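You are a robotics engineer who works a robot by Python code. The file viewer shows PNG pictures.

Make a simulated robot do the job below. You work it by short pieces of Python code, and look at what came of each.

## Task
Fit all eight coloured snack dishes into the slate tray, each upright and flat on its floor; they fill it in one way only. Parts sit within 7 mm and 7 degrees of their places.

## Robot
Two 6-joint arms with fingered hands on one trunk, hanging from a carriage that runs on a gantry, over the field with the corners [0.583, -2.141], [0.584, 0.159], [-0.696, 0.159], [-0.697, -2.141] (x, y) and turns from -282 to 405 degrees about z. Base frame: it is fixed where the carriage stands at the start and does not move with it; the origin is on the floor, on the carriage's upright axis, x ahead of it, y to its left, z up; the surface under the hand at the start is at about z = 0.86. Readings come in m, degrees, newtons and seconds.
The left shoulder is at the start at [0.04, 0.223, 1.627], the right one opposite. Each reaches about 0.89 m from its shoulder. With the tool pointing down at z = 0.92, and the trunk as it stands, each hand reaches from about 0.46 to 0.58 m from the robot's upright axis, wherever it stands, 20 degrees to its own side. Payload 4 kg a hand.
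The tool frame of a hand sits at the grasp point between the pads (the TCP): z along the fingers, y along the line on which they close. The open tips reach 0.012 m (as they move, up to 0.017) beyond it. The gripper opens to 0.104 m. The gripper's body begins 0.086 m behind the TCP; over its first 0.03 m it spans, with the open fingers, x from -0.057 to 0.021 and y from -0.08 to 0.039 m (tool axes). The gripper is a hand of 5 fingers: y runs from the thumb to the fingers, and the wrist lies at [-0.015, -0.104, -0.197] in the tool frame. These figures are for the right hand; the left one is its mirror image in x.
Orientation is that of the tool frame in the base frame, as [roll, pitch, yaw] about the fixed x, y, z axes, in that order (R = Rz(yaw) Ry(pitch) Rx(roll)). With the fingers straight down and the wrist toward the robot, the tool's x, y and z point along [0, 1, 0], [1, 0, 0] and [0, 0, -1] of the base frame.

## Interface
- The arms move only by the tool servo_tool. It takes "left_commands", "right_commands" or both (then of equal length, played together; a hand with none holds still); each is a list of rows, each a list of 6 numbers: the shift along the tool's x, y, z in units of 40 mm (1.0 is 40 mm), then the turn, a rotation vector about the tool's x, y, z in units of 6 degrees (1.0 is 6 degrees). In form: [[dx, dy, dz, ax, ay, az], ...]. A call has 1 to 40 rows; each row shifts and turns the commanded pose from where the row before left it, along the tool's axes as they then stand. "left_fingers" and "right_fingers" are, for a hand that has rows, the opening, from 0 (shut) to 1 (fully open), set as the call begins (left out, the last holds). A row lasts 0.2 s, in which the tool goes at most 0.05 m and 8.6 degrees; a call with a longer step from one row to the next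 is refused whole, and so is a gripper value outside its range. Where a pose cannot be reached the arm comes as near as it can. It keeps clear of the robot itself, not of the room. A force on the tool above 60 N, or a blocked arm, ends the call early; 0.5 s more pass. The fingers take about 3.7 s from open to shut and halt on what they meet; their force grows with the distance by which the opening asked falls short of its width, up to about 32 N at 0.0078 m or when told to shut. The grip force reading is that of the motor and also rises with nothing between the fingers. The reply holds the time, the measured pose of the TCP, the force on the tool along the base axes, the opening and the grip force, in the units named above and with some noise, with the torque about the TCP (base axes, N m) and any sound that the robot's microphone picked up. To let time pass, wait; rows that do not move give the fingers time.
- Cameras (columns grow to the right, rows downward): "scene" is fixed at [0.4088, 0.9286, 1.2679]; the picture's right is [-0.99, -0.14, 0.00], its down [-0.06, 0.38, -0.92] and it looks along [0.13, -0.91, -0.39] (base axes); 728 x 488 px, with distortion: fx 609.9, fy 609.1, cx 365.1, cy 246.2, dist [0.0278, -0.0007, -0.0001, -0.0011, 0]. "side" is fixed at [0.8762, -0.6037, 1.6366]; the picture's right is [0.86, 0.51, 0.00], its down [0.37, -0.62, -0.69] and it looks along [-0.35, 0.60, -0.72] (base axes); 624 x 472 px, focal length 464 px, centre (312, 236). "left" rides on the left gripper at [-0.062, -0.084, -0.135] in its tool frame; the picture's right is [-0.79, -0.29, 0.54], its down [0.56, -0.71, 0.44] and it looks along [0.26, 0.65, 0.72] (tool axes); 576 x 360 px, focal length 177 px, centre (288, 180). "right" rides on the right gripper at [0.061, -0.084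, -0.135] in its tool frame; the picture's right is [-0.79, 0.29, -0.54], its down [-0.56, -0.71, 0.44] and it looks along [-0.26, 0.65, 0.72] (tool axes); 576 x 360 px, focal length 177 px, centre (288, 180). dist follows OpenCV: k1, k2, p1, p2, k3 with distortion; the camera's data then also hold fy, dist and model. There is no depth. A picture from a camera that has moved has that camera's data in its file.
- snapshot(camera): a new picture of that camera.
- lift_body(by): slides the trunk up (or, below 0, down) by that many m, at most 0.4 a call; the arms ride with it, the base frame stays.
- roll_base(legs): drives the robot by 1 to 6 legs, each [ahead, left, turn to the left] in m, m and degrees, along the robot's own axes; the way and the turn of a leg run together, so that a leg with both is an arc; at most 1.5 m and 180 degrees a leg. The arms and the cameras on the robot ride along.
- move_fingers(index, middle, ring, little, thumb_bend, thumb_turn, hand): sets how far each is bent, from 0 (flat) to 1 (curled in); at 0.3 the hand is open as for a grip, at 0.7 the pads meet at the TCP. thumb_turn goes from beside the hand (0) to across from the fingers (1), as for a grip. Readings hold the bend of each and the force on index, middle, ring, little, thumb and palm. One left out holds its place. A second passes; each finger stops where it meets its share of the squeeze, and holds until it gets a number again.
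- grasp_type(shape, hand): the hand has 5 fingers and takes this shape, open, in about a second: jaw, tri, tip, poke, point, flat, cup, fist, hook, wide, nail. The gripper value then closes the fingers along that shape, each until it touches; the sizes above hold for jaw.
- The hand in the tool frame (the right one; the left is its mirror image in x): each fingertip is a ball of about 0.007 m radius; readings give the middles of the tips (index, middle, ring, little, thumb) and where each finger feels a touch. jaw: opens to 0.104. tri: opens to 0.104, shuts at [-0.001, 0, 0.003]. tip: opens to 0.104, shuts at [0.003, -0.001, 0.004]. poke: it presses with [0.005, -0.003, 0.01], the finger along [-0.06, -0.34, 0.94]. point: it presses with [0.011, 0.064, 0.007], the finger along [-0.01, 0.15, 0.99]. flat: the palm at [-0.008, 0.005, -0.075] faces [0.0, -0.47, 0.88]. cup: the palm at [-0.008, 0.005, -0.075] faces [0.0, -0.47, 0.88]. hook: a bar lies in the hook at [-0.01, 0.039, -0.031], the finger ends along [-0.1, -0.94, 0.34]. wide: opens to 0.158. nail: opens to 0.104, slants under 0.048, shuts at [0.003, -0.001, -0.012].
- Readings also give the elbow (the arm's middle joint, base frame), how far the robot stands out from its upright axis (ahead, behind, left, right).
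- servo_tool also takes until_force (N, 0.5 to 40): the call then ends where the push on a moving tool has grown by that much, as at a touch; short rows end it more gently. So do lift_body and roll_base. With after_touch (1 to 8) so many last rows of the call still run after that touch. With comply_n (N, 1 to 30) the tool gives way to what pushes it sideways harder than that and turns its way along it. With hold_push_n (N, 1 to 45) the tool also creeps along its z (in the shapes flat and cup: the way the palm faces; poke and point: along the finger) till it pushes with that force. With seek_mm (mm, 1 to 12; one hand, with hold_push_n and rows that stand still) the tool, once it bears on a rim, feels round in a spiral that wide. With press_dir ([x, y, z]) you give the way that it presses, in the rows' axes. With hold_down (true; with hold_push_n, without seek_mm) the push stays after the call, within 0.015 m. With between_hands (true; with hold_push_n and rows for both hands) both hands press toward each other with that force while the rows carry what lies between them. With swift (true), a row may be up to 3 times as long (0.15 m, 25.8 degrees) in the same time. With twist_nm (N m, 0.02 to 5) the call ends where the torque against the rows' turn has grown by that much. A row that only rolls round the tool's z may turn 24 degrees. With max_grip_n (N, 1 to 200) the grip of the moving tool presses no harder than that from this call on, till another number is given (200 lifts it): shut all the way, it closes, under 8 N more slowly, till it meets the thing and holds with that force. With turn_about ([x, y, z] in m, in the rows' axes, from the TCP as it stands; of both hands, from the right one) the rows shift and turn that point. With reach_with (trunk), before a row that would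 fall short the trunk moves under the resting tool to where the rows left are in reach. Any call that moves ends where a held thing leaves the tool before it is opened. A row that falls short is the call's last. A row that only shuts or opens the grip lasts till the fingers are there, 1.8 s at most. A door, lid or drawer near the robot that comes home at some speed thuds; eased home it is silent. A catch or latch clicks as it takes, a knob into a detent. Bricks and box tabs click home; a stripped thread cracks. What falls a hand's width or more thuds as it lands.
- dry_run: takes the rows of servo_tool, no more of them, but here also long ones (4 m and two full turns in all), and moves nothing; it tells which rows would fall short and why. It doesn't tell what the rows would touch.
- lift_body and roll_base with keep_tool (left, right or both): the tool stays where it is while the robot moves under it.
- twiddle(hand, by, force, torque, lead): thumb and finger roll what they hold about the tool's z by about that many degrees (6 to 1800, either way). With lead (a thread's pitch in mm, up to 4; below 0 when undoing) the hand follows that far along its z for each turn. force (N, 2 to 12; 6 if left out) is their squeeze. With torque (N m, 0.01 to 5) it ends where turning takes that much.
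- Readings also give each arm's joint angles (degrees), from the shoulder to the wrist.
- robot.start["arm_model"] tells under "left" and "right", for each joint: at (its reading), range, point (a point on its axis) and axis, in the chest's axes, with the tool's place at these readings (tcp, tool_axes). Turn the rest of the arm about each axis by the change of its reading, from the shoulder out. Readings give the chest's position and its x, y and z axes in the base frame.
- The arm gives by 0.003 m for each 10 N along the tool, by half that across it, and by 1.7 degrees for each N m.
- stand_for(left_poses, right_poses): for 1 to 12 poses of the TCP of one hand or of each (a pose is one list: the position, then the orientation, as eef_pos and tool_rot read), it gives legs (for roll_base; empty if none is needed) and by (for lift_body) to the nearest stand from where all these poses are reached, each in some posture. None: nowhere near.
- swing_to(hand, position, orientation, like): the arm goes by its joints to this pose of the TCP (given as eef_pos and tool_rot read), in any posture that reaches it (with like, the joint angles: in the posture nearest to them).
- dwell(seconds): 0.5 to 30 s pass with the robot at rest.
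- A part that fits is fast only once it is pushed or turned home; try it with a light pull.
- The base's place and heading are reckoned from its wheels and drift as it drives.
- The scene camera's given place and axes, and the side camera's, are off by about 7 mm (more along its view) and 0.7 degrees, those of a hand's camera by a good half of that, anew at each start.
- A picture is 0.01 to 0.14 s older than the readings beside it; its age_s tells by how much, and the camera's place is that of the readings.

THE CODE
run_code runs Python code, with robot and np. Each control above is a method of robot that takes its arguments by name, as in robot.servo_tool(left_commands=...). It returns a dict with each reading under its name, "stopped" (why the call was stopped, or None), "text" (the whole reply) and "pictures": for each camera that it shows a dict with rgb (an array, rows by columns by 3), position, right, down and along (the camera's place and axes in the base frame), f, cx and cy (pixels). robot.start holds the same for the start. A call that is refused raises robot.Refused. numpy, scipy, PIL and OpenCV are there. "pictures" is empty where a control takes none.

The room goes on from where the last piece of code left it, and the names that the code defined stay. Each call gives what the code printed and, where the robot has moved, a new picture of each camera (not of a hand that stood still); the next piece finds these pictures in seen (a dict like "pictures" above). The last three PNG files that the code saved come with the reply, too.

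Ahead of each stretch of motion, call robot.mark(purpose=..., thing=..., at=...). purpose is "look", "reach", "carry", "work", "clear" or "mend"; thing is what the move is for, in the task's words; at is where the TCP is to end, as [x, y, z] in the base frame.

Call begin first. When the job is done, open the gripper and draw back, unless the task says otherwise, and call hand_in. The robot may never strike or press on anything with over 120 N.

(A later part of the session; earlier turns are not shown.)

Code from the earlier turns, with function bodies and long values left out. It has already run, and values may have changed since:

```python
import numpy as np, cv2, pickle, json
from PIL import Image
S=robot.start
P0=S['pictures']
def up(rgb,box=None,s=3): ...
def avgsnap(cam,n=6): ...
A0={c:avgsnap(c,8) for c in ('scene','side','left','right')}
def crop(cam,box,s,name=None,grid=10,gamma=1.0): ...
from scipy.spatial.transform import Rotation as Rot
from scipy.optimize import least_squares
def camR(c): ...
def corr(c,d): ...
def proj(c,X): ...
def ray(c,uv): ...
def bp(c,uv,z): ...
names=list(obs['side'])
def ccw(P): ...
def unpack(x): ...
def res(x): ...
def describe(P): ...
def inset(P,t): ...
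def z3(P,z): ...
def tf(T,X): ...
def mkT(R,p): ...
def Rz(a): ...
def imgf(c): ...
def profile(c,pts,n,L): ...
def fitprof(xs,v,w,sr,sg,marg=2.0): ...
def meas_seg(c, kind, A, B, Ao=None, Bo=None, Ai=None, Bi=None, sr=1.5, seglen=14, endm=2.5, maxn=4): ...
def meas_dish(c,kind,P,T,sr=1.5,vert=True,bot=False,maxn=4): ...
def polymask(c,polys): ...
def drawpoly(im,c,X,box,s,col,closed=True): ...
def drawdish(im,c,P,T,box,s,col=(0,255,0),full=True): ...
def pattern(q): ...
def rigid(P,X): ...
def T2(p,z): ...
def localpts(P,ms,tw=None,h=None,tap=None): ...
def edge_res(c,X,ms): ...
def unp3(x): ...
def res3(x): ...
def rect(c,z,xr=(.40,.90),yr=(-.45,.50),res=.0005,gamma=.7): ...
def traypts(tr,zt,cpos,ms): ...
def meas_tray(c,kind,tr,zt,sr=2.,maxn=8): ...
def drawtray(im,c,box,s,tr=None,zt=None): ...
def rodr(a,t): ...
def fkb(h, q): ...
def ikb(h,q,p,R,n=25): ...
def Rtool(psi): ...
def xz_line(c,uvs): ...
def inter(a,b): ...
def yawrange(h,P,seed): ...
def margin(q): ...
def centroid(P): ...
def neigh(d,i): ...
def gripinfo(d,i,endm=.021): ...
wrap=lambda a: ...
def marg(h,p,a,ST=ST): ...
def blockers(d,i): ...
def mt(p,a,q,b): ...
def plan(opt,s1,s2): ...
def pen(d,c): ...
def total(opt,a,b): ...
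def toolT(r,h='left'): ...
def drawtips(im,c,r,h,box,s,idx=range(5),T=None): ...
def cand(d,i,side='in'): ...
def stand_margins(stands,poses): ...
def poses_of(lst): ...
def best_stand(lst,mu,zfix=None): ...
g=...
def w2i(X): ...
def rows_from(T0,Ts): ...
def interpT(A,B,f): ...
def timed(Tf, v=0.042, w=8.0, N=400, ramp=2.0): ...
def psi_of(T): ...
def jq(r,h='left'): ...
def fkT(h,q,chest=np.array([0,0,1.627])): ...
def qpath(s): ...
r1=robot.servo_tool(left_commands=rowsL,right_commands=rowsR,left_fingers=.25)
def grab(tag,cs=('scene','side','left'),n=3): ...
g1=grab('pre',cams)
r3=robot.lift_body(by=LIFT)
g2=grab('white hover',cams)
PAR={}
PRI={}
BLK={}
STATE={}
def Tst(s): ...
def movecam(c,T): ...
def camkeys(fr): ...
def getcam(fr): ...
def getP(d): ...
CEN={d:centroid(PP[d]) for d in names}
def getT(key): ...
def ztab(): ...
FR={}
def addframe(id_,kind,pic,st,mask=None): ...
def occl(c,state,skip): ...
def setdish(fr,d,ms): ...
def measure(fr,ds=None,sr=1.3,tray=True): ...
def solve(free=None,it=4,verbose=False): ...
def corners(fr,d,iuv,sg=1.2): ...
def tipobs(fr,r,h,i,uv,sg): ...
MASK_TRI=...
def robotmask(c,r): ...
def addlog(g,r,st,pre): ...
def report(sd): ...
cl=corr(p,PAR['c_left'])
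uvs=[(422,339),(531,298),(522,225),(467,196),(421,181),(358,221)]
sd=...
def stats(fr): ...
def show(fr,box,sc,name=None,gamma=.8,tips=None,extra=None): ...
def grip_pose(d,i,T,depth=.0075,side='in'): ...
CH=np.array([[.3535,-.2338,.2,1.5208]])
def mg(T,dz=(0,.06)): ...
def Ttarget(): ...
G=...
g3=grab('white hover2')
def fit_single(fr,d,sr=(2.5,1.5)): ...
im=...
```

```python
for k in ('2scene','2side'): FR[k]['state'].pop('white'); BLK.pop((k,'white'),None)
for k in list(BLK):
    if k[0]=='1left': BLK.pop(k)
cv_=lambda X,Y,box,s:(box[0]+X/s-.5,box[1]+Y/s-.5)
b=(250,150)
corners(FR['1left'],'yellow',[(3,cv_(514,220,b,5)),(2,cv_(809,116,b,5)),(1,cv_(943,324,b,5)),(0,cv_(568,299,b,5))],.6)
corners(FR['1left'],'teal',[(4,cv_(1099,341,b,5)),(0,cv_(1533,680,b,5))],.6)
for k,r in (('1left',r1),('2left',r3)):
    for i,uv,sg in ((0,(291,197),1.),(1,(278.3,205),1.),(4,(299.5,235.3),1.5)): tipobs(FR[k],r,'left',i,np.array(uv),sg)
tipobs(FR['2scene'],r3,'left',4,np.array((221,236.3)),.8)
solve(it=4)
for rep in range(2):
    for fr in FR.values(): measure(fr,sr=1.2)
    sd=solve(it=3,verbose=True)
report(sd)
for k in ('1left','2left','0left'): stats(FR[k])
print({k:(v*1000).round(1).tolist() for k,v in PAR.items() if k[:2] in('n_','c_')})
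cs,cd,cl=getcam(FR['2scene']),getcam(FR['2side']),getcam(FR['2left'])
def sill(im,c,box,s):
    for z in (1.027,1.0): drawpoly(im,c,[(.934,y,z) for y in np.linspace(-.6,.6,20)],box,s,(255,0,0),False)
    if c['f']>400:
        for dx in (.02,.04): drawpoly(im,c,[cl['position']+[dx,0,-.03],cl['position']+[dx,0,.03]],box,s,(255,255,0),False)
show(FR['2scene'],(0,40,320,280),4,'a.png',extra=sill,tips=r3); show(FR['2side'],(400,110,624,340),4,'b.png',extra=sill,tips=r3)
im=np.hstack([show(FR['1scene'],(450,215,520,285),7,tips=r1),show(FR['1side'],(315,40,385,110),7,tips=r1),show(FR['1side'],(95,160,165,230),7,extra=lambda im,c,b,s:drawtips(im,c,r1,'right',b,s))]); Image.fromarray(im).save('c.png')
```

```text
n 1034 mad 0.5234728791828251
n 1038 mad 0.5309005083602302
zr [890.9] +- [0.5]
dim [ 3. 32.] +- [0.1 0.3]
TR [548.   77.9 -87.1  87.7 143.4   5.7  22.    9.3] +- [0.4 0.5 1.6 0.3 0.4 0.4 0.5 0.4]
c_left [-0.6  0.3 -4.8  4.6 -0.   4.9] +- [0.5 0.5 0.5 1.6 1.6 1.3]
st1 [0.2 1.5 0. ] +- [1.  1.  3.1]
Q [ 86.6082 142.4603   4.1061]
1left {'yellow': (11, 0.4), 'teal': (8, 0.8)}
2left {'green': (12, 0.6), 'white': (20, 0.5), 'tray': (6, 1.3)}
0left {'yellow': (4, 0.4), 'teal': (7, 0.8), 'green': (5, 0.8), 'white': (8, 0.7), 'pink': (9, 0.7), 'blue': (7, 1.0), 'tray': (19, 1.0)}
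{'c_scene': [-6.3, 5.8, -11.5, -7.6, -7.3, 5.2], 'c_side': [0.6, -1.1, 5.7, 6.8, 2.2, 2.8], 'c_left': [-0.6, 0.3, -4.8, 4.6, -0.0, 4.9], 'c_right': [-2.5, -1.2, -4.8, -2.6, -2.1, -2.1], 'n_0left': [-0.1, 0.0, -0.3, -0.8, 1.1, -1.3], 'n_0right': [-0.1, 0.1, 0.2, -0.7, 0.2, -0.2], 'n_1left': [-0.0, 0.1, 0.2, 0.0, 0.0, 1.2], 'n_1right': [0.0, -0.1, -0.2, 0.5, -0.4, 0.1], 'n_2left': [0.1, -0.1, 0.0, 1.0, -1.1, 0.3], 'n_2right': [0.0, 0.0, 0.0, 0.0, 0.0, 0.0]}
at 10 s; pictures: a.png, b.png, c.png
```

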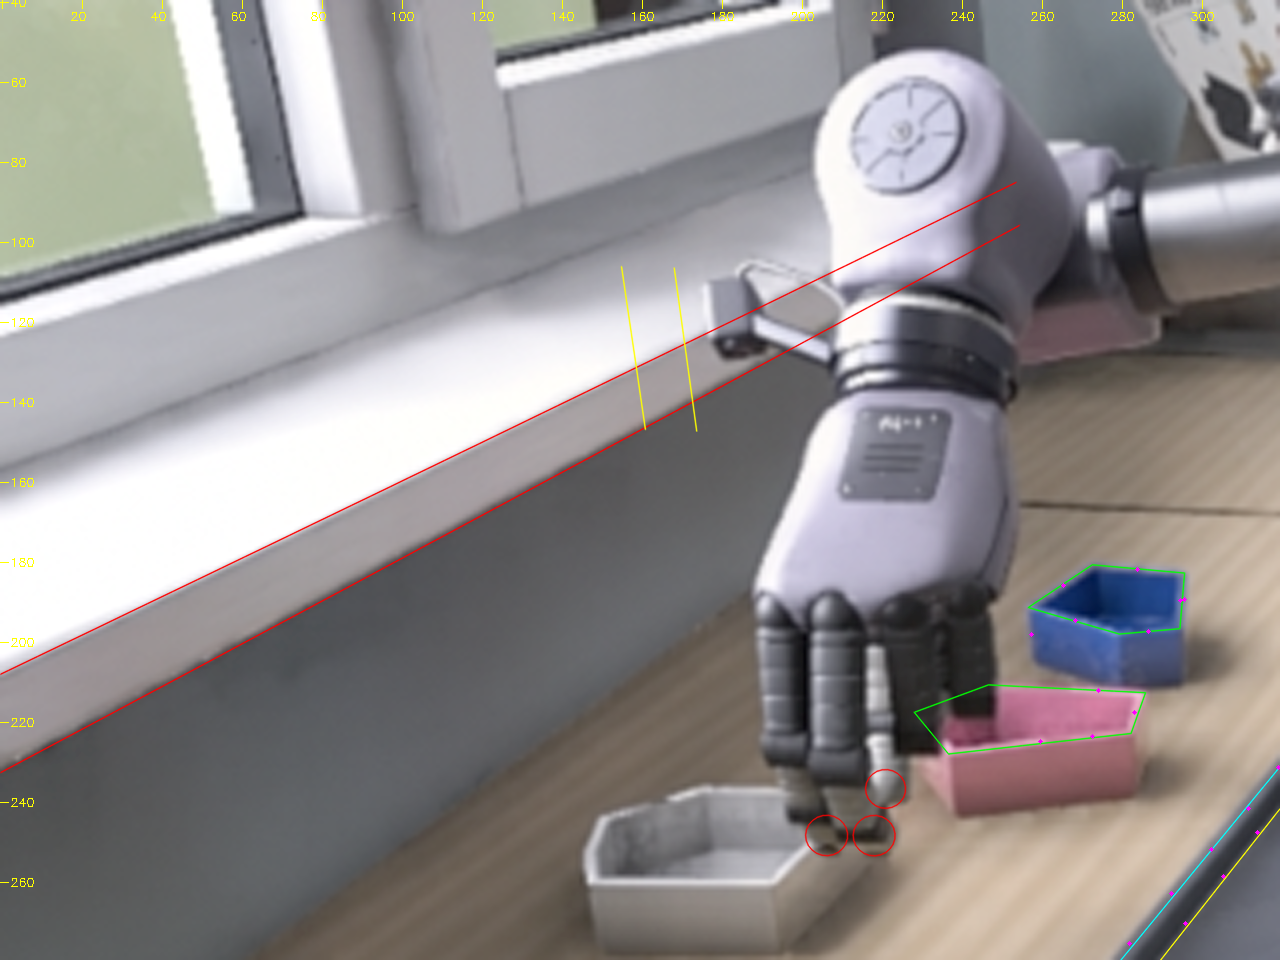

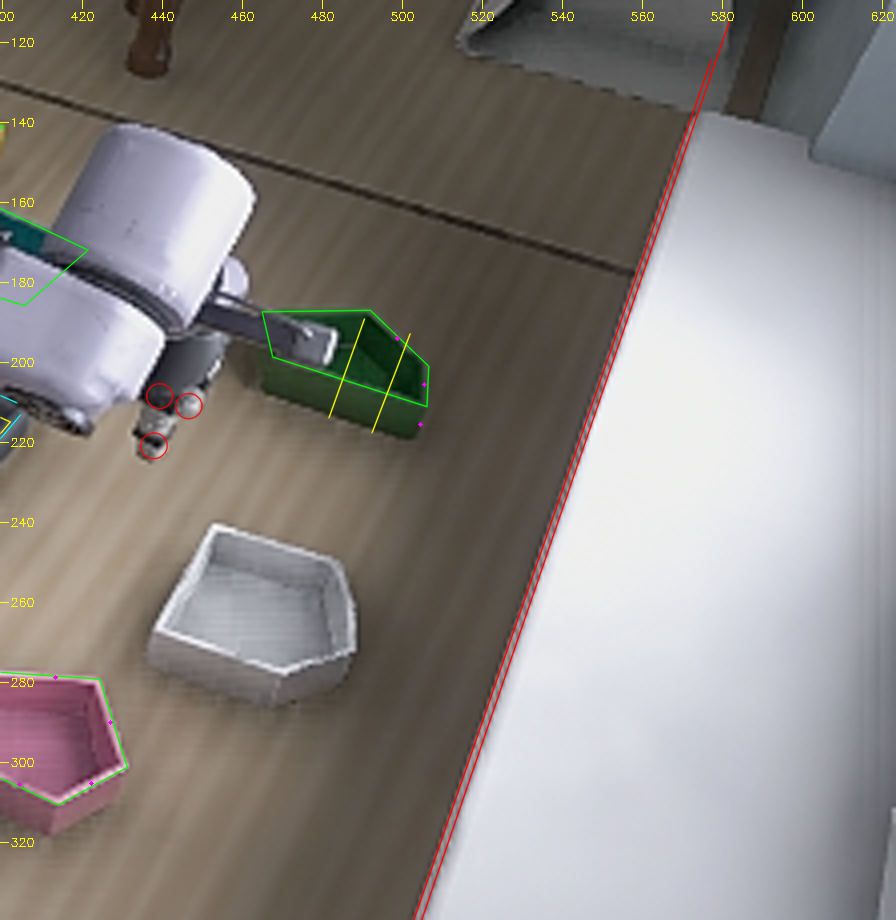

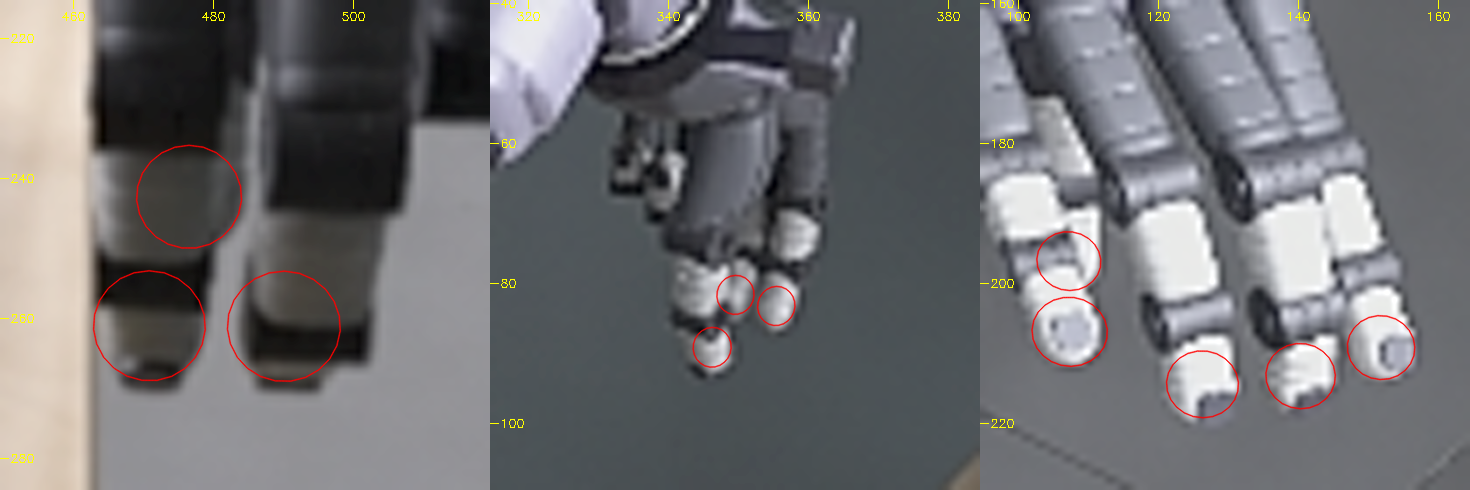

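```python
def camT(p): return mkT(camR(p),p['position'])
print(r1['pictures']['left']['position'],g1['pics']['left']['position'],r1['pictures']['left']['along'],g1['pics']['left']['along'])
MOUNTS=[np.linalg.inv(camT(p))@toolT(r) for p,r in ((P0['left'],S),(r1['pictures']['left'],r1),(g2['pics']['left'],r3))]
def mount(): return mkT(Rot.from_matrix([m[:3,:3] for m in MOUNTS]).mean().as_matrix(),np.mean([m[:3,3] for m in MOUNTS],0))
STN='st1'
def toolnow():  # in the robot's own reckoning
    return camT(robot.snapshot(camera='left')['pictures']['left'])@mount()
def W2R(T): return np.linalg.inv(Tst(PAR[STN]))@T
def up_(T,dz):
    T=T.copy(); T[2,3]+=dz; return T
def perr(A,B): return ((A[:3,3]-B[:3,3])*1000).round(1),np.degrees(Rot.from_matrix(A[:3,:3]@B[:3,:3].T).as_rotvec()).round(2)
def brief(r): print({k:r.get(k) for k in ('stopped','time_s','left_eef_pos','left_tool_rot','left_wrist_force','left_ft_torque','left_opening','left_gripper_force','left_finger forces','chest position')},'tips',[r['left_fingertips'][i] for i in (0,1,4)]); ex=[l for l in r['text'].split('\n') if not l.startswith(('left_','right_','time','trunk','robot x','stands','chest','left joints','right joints'))]; print(ex) if ex else None
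def run(Ts,T0,check=True,**kw):
    global CMD,RL
    rows=rows_from(T0,Ts)
    if check:
        t=robot.dry_run(left_commands=rows)['text']; assert t.startswith('every row'),t
    RL=r=robot.servo_tool(left_commands=rows,**kw); CMD=Ts[-1]; brief(r)
    if 'left' in r['pictures']:
        MOUNTS.append(np.linalg.inv(camT(r['pictures']['left']))@toolT(r)); print('err vs aim',*perr(camT(r['pictures']['left'])@mount(),CMD))
    return r
PP=pattern(PAR['Q']); H=float(PAR['dim'][1])
G=W2R(grip_pose('white',4,getT('white_1'),depth=.009)); Hv=up_(G,.028); T0=toolnow()
def f(s):
    T=interpT(T0,Hv,s); T[2,3]=T0[2,3]+(Hv[2,3]-T0[2,3])*s**2.5; return T
robot.mark(purpose='reach',thing='white snack dish',at=G[:3,3].round(4).tolist())
r=run(timed(f,v=.035),T0)
g=grab('white hover3'); fs=addlog(g,r,STN,'3')
for fr in fs: print(fr['id'],fit_single(fr,'white',sr=(4,2,1.2)))
show(FR['3left'],(200,150,500,360),5,'a.png',tips=r)
```

```text
Traceback (most recent call last):
  File "code25", line 3, in <module>
    print(r1['pictures']['left']['position'],g1['pics']['left']['position'],r1['pictures']['left']['along'],g1['pics']['left']['along'])
          ~~~~~~~~~~~~~~^^^^^^^^
KeyError: 'left'
at 10 s; pictures: none, as the robot has not moved
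```

```python
MOUNTS=[np.linalg.inv(camT(p))@toolT(r) for p,r in ((P0['left'],S),(g1['pics']['left'],r1),(g2['pics']['left'],r3))]
def mount(): return mkT(Rot.from_matrix([m[:3,:3] for m in MOUNTS]).mean().as_matrix(),np.mean([m[:3,3] for m in MOUNTS],0))
STN='st1'
def toolnow():  # in the robot's own reckoning
    return camT(robot.snapshot(camera='left')['pictures']['left'])@mount()
def W2R(T): return np.linalg.inv(Tst(PAR[STN]))@T
def up_(T,dz):
    T=T.copy(); T[2,3]+=dz; return T
def perr(A,B): return ((A[:3,3]-B[:3,3])*1000).round(1),np.degrees(Rot.from_matrix(A[:3,:3]@B[:3,:3].T).as_rotvec()).round(2)
def brief(r):
    print({k.replace('left_',''):r.get(k) for k in ('stopped','time_s','left_eef_pos','left_wrist_force','left_ft_torque','left_opening','left_gripper_force','left_finger forces')},'chest z',r['chest position'][2],'tips',[r['left_fingertips'][i] for i in (0,1,4)])
    ex=[l for l in r['text'].split('\n') if l.split(':')[0] not in S and 'joints allow' not in l]
    if ex: print(ex)
def run(Ts,T0,check=True,**kw):
    global CMD,RL
    rows=rows_from(T0,Ts)
    if check:
        t=robot.dry_run(left_commands=rows)['text']; assert t.startswith('every row'),t
    RL=r=robot.servo_tool(left_commands=rows,**kw); CMD=Ts[-1]; brief(r); print('  reading vs aim',*perr(toolT(r),CMD))
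    return r
PP=pattern(PAR['Q']); H=float(PAR['dim'][1])
G=W2R(grip_pose('white',4,getT('white_1'),depth=.009)); Hv=up_(G,.028); T0=toolnow()
def f(s):
    T=interpT(T0,Hv,s); T[2,3]=T0[2,3]+(Hv[2,3]-T0[2,3])*s**2.5; return T
robot.mark(purpose='reach',thing='white snack dish',at=G[:3,3].round(4).tolist())
r=run(timed(f,v=.035),T0)
g=grab('white hover3'); fs=addlog(g,r,STN,'3'); print('cam vs aim',*perr(toolnow(),CMD))
for fr in fs: print(fr['id'],fit_single(fr,'white',sr=(4,2,1.2)))
show(FR['3left'],(200,150,500,360),5,'a.png',tips=r)
```

```text
{'stopped': None, 'time_s': 11.0, 'eef_pos': [0.8236, 0.1693, 0.9144], 'wrist_force': [0.1, -0.1, 0.0], 'ft_torque': [-0.03, 0.0, 0.01], 'opening': 0.0276, 'gripper_force': 0.0, 'finger forces': [0.1, 0.1, 0.1, 0.1, 0.0, 0.0]} chest z 1.5207 tips [[-0.0074, 0.0204, 0.0037], [0.0094, 0.0202, 0.0032], [0.0002, -0.0206, 0.0029]]
  reading vs aim [-1.2 -1.   1. ] [ 0.19  0.12 -0.5 ]
cam vs aim [ 0.1 -0.3 -0.5] [ 0.08  0.05 -0.36]
3scene None
3side (np.float64(0.4), np.float64(-1.1), np.float64(-1.1), 7, 2.6)
3left (np.float64(1.5), np.float64(-0.0), np.float64(-0.2), 14, 1.7)
at 11 s; pictures: scene, left, side, a.png
```

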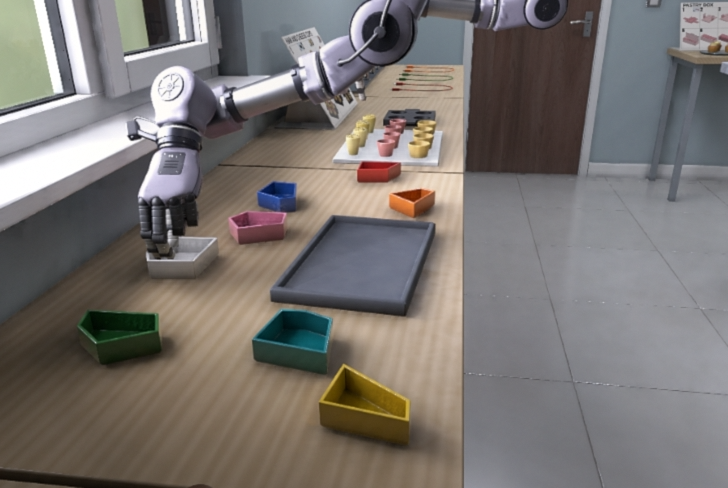

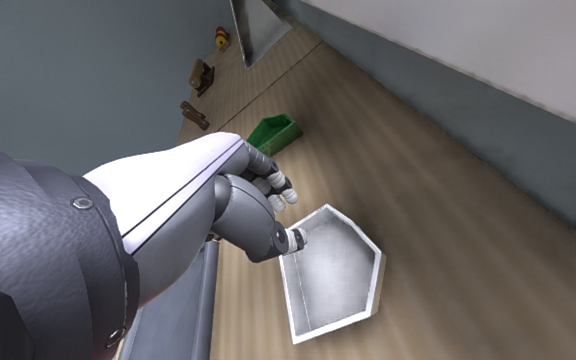

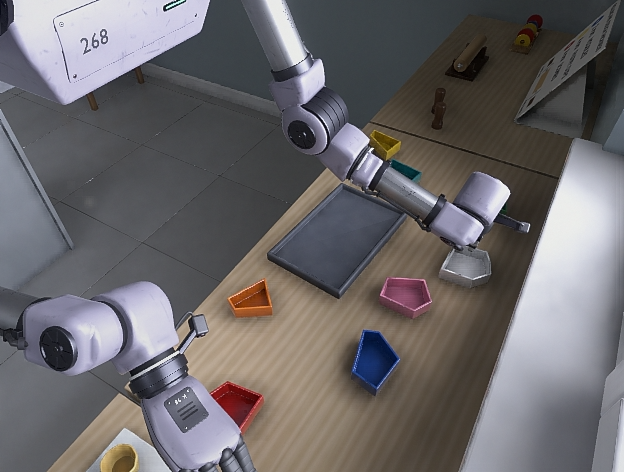

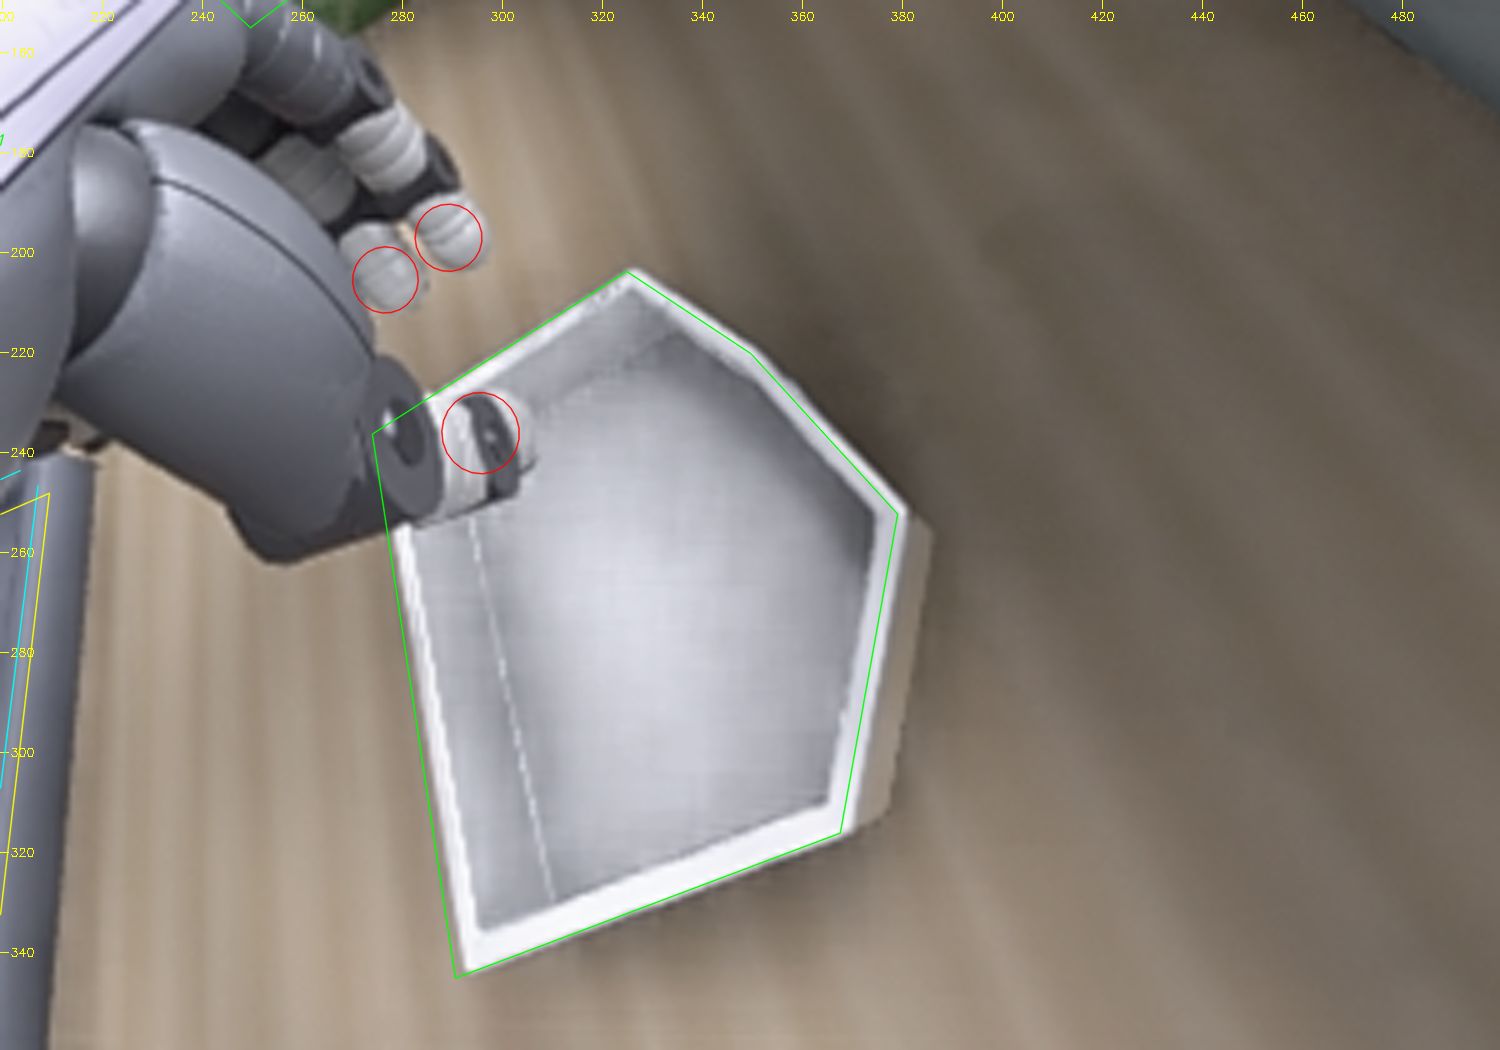

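```python
def shifted(key,d,dx,dy,dth):
    T0=getT(key); cen=tf(T0,np.r_[CEN[d],0])[0]; R=Rz(dth); T=mkT(R,cen-R@cen+[dx/1e3,dy/1e3,0])@T0
    return np.array([T[0,3],T[1,3],np.arctan2(T[1,0],T[0,0])])
PAR['white_2']=shifted('white_1','white',1.6,0,-.2); STATE['white']='white_2'
for fr in fs: fr['state']['white']='white_2'; measure(fr,sr=1.2)
sd=solve(it=3,verbose=True); report(sd)
for fr in fs: stats(fr)
PP=pattern(PAR['Q'])
G=W2R(grip_pose('white',4,getT('white_2'),depth=.009)); T0=CMD
robot.mark(purpose='reach',thing='white snack dish',at=G[:3,3].round(4).tolist())
r=run(timed(lambda s:interpT(T0,G,s),v=.016),T0)
assert r['stopped'] is None and abs(r['left_wrist_force'][2])<3
r=run([G],G,check=False,left_fingers=0); print(r['text'])
g=grab('white grip'); fs=addlog(g,r,STN,'4'); print('cam vs aim',*perr(toolnow(),CMD))
show(FR['4left'],(200,150,450,360),5,'a.png',tips=r); show(FR['4scene'],(120,210,240,290),10,'b.png',tips=r)
```

```text
n 1208 mad 0.5500653782824817
zr [890.6] +- [0.5]
dim [ 3. 32.] +- [0.1 0.3]
TR [548.   77.8 -86.6  88.2 143.9   5.2  22.1   9.2] +- [0.4 0.5 1.5 0.3 0.4 0.4 0.4 0.4]
c_left [-0.7  0.2 -4.9  4.3 -0.4  5. ] +- [0.5 0.4 0.5 1.4 1.4 1.3]
st1 [-0.6  2.1 -4.6] +- [0.8 0.9 2. ]
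Q [ 86.556  142.4031   4.0531]
3scene {'yellow': (13, 0.4), 'teal': (13, 0.7), 'green': (12, 1.0), 'white': (3, 0.8), 'pink': (9, 0.8), 'blue': (7, 1.3), 'orange': (7, 1.4), 'red': (8, 0.9), 'tray': (30, 1.1)}
3side {'white': (9, 3.6), 'pink': (7, 0.5), 'blue': (12, 1.0), 'orange': (9, 0.4), 'red': (4, 0.6), 'tray': (6, 0.4)}
3left {'green': (5, 1.0), 'white': (16, 0.8)}
{'stopped': None, 'time_s': 12.0, 'eef_pos': [0.8261, 0.1706, 0.8851], 'wrist_force': [-0.1, 1.1, 0.7], 'ft_torque': [0.03, 0.01, 0.01], 'opening': 0.0276, 'gripper_force': 0.1, 'finger forces': [0.0, 0.0, 0.0, 0.0, 0.0, 0.0]} chest z 1.5207 tips [[-0.0074, 0.0204, 0.0037], [0.0094, 0.0202, 0.0032], [0.0002, -0.0206, 0.0029]]
  reading vs aim [ 0.1  0.3 -0. ] [ 0.2   0.02 -0.43]
{'stopped': None, 'time_s': 13.7, 'eef_pos': [0.8263, 0.1707, 0.8852], 'wrist_force': [0.2, 0.5, 0.6], 'ft_torque': [0.04, -0.02, -0.02], 'opening': 0.0, 'gripper_force': 31.8, 'finger forces': [13.3, 10.8, 0.0, 0.1, 23.9, 0.0]} chest z 1.5207 tips [[-0.0053, 0.0042, 0.0038], [0.0098, 0.0043, 0.0041], [0.0003, -0.0096, 0.0024]]
['left_mean force: [0.07, 0.21, 0.25]', 'left_touch: [[-0.0061, -0.0005, 0.0039], [0.0103, 0.0002, 0.0038], -, -, [0.0005, -0.0044, 0.0027]]', 'right_mean force: [0.1, -0.37, -0.2]']
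  reading vs aim [0.3 0.4 0.1] [ 0.2   0.02 -0.43]
time_s: 13.7
left_eef_pos: [0.8263, 0.1707, 0.8852]
left_tool_rot: [179.8, 0.0, -174.7]
left_wrist_force: [0.2, 0.5, 0.6]
left_mean force: [0.07, 0.21, 0.25]
left_ft_torque: [0.04, -0.02, -0.02]
left_opening: 0.0
left_gripper_force: 31.8
left_shape: tri
left_bend: [0.7, 0.71, 0.97, 0.97, 0.69, 1.0]
left_finger forces: [13.3, 10.8, 0.0, 0.1, 23.9, 0.0]
left_fingertips: [[-0.0053, 0.0042, 0.0038], [0.0098, 0.0043, 0.0041], [0.0261, -0.0067, -0.0581], [0.0417, -0.0098, -0.0637], [0.0003, -0.0096, 0.0024]]
left_touch: [[-0.0061, -0.0005, 0.0039], [0.0103, 0.0002, 0.0038], -, -, [0.0005, -0.0044, 0.0027]]
left_joint angles: [20.3, 2.5, 0.0, 44.0, -36.8, -71.7, 108.5]
left_elbow: [0.5399, 0.0048, 1.2102]
right_eef_pos: [0.6923, -0.5079, 1.0364]
right_tool_rot: [163.7, 16.7, 78.8]
right_wrist_force: [-0.1, -0.5, 0.6]
right_mean force: [0.1, -0.37, -0.2]
right_ft_torque: [0.03, -0.01, -0.01]
right_opening: 0.1037
right_gripper_force: 0.1
right_shape: jaw
right_bend: [0.3, 0.3, 0.3, 0.3, 0.3, 0.98]
right_finger forces: [0.0, 0.1, 0.0, 0.1, 0.0, 0.0]
right_fingertips: [[0.0108, 0.0577, 0.0033], [-0.0096, 0.0589, 0.0037], [-0.0314, 0.0586, -0.0008], [-0.0552, 0.0551, -0.0184], [0.0012, -0.0598, 0.0027]]
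right_joint angles: [-32.1, 14.1, 0.0, 129.9, 157.8, 51.9, -157.7]
right_elbow: [0.2424, -0.5448, 1.2208]
left joints allow a turn about the tool's z of: [160.0, -30.0]
trunk travel left (down, up): [-0.693, 0.107]
robot x, y, heading: [0.3544, -0.2336, 0.2]
stands out: [0.562, 0.177, 0.448, 0.367]
chest position: [0.3534, -0.2337, 1.5207]
chest axes: [[1.0, 0.0034, -0.0001], [-0.0034, 1.0, 0.0001], [0.0001, -0.0001, 1.0]]
cam vs aim [-1.3  0.7  0.3] [ 0.05  0.07 -0.32]
at 14 s; pictures: scene, left, side, a.png, b.png
```

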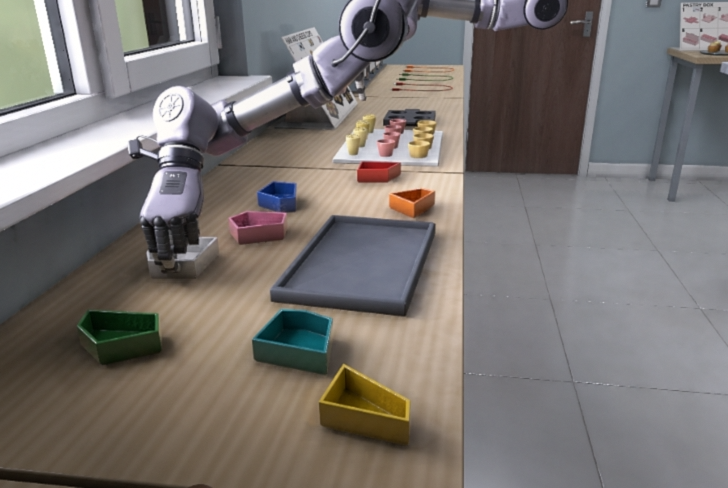

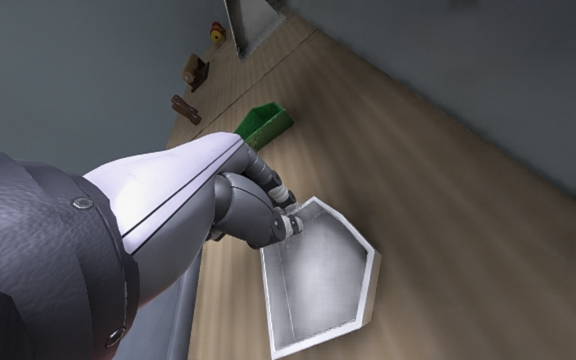

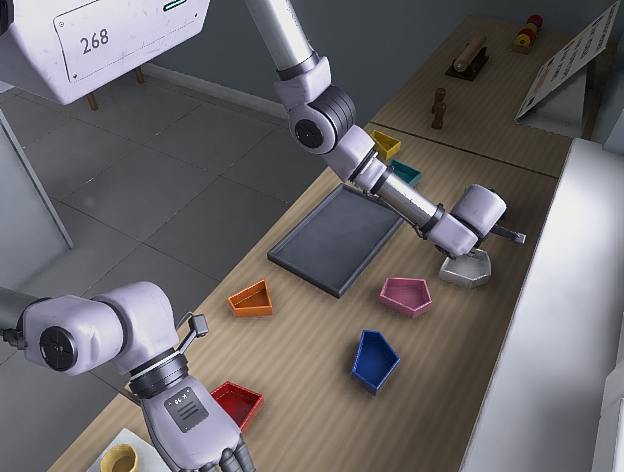

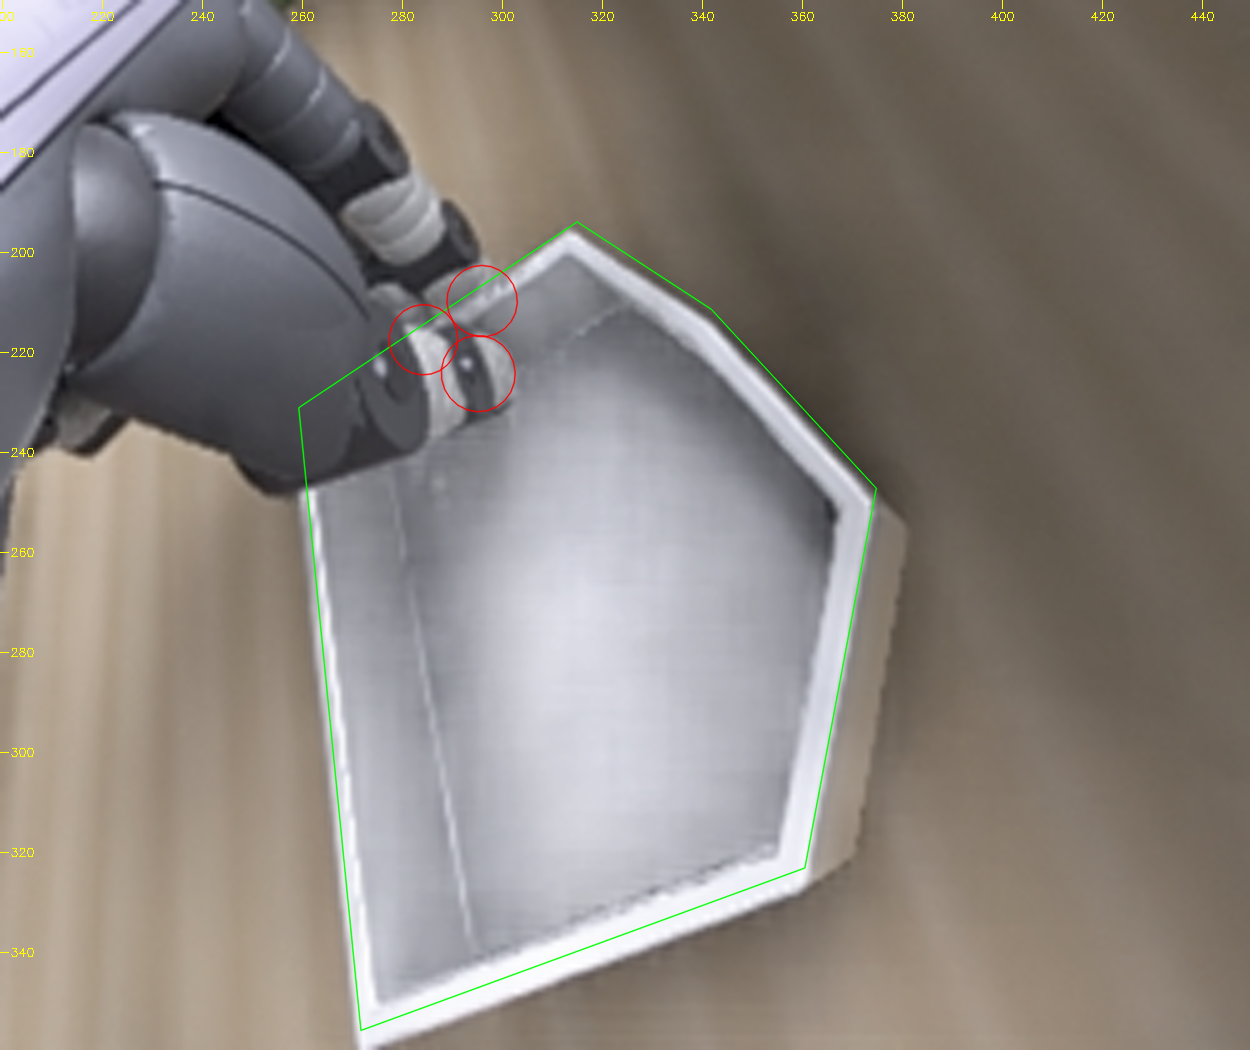

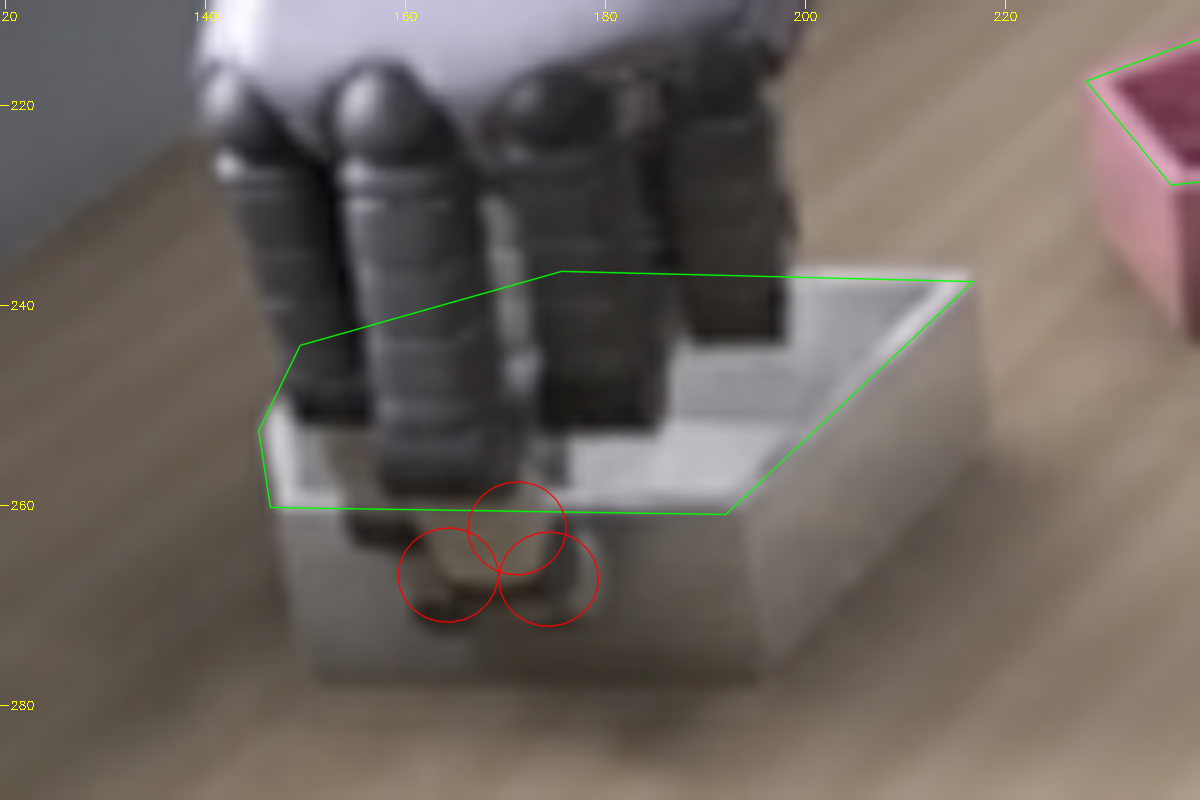

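```python
for k in PRI:
    if k.startswith('n_'): PRI[k]=(np.zeros(6),np.array([.0007]*3+[.0015]*3))
_af=addframe
def addframe(id_,kind,pic,st,mask=None):
    fr=_af(id_,kind,pic,st,mask)
    if kind in('left','right'): PRI['n_'+id_]=(np.zeros(6),np.array([.0007]*3+[.0015]*3))
    return fr
MASK_OPEN=MASK_TRI
MASK_SHUT=polymask(A0['left'],[[(0,148),(80,172),(150,145),(220,129),(242,134),(262,160),(296,194),(301,206),(296,212),(303,222),(303,232),(262,250),(248,250),(238,243),(215,243),(195,268),(142,308),(120,359),(0,359)]])
def T6(T,d):
    R=T[:3,:3]; z=R[:,2]; ax=np.cross([0,0,1],z); n=np.linalg.norm(ax); rv=ax/max(n,1e-12)*np.arcsin(min(n,1)); Rr=Rot.from_rotvec(rv).as_matrix().T@R
    return np.r_[tf(T,np.r_[CEN[d],0])[0],rv[:2],np.arctan2(Rr[1,0],Rr[0,0])]
def fit_dish(frs,d,key,srs=(4,2.5,1.5,1.2)):
    lf=[f for f in frs if f['kind']=='left'][0]
    for f in frs: f['state'][d]=key
    for sr in srs: measure(lf,[d],sr=sr,tray=False); solve([key],it=3)
def tilt(T): return np.degrees(T6(T,'white')[3:5]).round(2)
FR['4left']['pic']['mask']=MASK_SHUT
PAR['white_h0']=T6(getT('white_2'),'white')+[0,-.0025,0,0,0,0]; PRI['white_h0']=(PAR['white_h0'].copy(),np.array([.004,.004,.003,.05,.05,.05])); fit_dish(fs,'white','white_h0')
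for fr in fs: measure(fr,sr=1.2)
sd=solve(['white_h0','n_4left']); print((PAR['white_h0']-T6(getT('white_2'),'white'))*1000,sd['white_h0']*1000)
for fr in fs: stats(fr)
def camtool(fr): return camT(getcam(fr))@np.linalg.inv(mkT(Rot.from_rotvec(PAR['c_left'][3:]).as_matrix(),PAR['c_left'][:3]))@mount()
INH=np.linalg.inv(camtool(FR['4left']))@getT('white_h0')
def hop(A,B,zc,dpsi=None,r0=.02,r1=.02,via=None):
    pa,pb=A[:3,3],B[:3,3]; L=np.linalg.norm(pb[:2]-pa[:2]); h0=zc-pa[2]; h1=zc-pb[2]; r0=min(r0,max(h0,0)); r1=min(r1,max(h1,0)); a=min(.07/max(L,1e-6),.4)
    t=np.linspace(0,1,40)[:,None]; bez=lambda p,q,r:(1-t)**2*np.array(p)+2*t*(1-t)*np.array(q)+t**2*np.array(r)
    K=np.vstack([[(0,pa[2])],bez((0,zc-r0 if h0>0 else pa[2]),(0,zc),(a,zc)),bez((1-a,zc),(1,zc),(1,zc-r1 if h1>0 else pb[2])),[(1,pb[2])]])
    u=np.r_[0,np.cumsum(np.hypot(np.diff(K[:,0])*max(L,.05),np.diff(K[:,1]))+1e-9)]; u/=u[-1]
    dp=psi_of(B)-psi_of(A) if dpsi is None else dpsi; B0=mkT(Rz(-dp)@B[:3,:3],pb)
    def f(s):
        x=np.interp(s,u,K[:,0]); T=interpT(A,B0,x); T[:3,:3]=Rz(dp*x)@T[:3,:3]; T[2,3]=np.interp(s,u,K[:,1])
        if via is not None: T[:2,3]+=4*x*(1-x)*np.array(via)
        return T
    return f
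PL=W2R(Ttarget()@np.linalg.inv(INH)); print(PL[:3,3],psi_of(PL),PL[:3,2])
Hv=mkT(Rtool(psi_of(PL)),PL[:3,3]+[0,0,.025])
robot.mark(purpose='carry',thing='white snack dish',at=PL[:3,3].round(4).tolist())
r=run(timed(hop(CMD,Hv,.935,r0=.03),v=.032),CMD)
g=grab('white over'); PAR['white_h1']=T6(Tst(PAR[STN])@CMD@INH,'white'); PRI['white_h1']=(PAR['white_h1'].copy(),np.array([.004,.004,.004,.1,.1,.05])); STATE['white']='white_h1'
MASK_TRI=MASK_SHUT; fs=addlog(g,r,STN,'5'); print('cam vs aim',*perr(toolnow(),CMD))
show(FR['5left'],(180,100,576,360),4,'a.png',tips=r)
```

```text
[-0.2406 -2.2486  0.4223 -7.5823 -9.9868 10.9036] [0.1649 0.3835 0.3732 6.3761 4.6753 2.6443]
4scene {'yellow': (13, 0.4), 'teal': (13, 0.7), 'green': (12, 1.3), 'white': (2, 0.7), 'pink': (9, 0.9), 'blue': (7, 1.1), 'orange': (7, 1.3), 'red': (8, 0.9), 'tray': (28, 1.0)}
4side {'white': (8, 0.6), 'pink': (7, 0.6), 'blue': (12, 1.1), 'orange': (9, 0.4), 'red': (4, 0.6), 'tray': (6, 0.4)}
4left {'white': (16, 0.8), 'green': (7, 1.0), 'tray': (1, 1.4)}
[0.5064 0.1543 0.8949] 91.76536295868358 [-0.0109  0.008  -0.9999]
{'stopped': None, 'time_s': 16.9, 'eef_pos': [0.5059, 0.1537, 0.9208], 'wrist_force': [0.1, 0.0, -1.6], 'ft_torque': [0.08, 0.02, 0.02], 'opening': 0.0, 'gripper_force': 32.4, 'finger forces': [17.5, 13.9, 0.0, 0.0, 31.6, 0.1]} chest z 1.5207 tips [[-0.0053, 0.0042, 0.0038], [0.0092, 0.0035, 0.003], [0.0003, -0.0096, 0.0024]]
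['left_touch: [[-0.006, -0.0001, 0.0051], [0.0093, -0.0014, 0.004], -, -, [-0.0001, -0.0038, 0.0032]]']
  reading vs aim [-0.5 -0.6  0.9] [ 0.3   0.01 -0.07]
cam vs aim [-0.7  0.9 -0.4] [0.17 0.04 0.05]
at 17 s; pictures: scene, left, side, a.png
```

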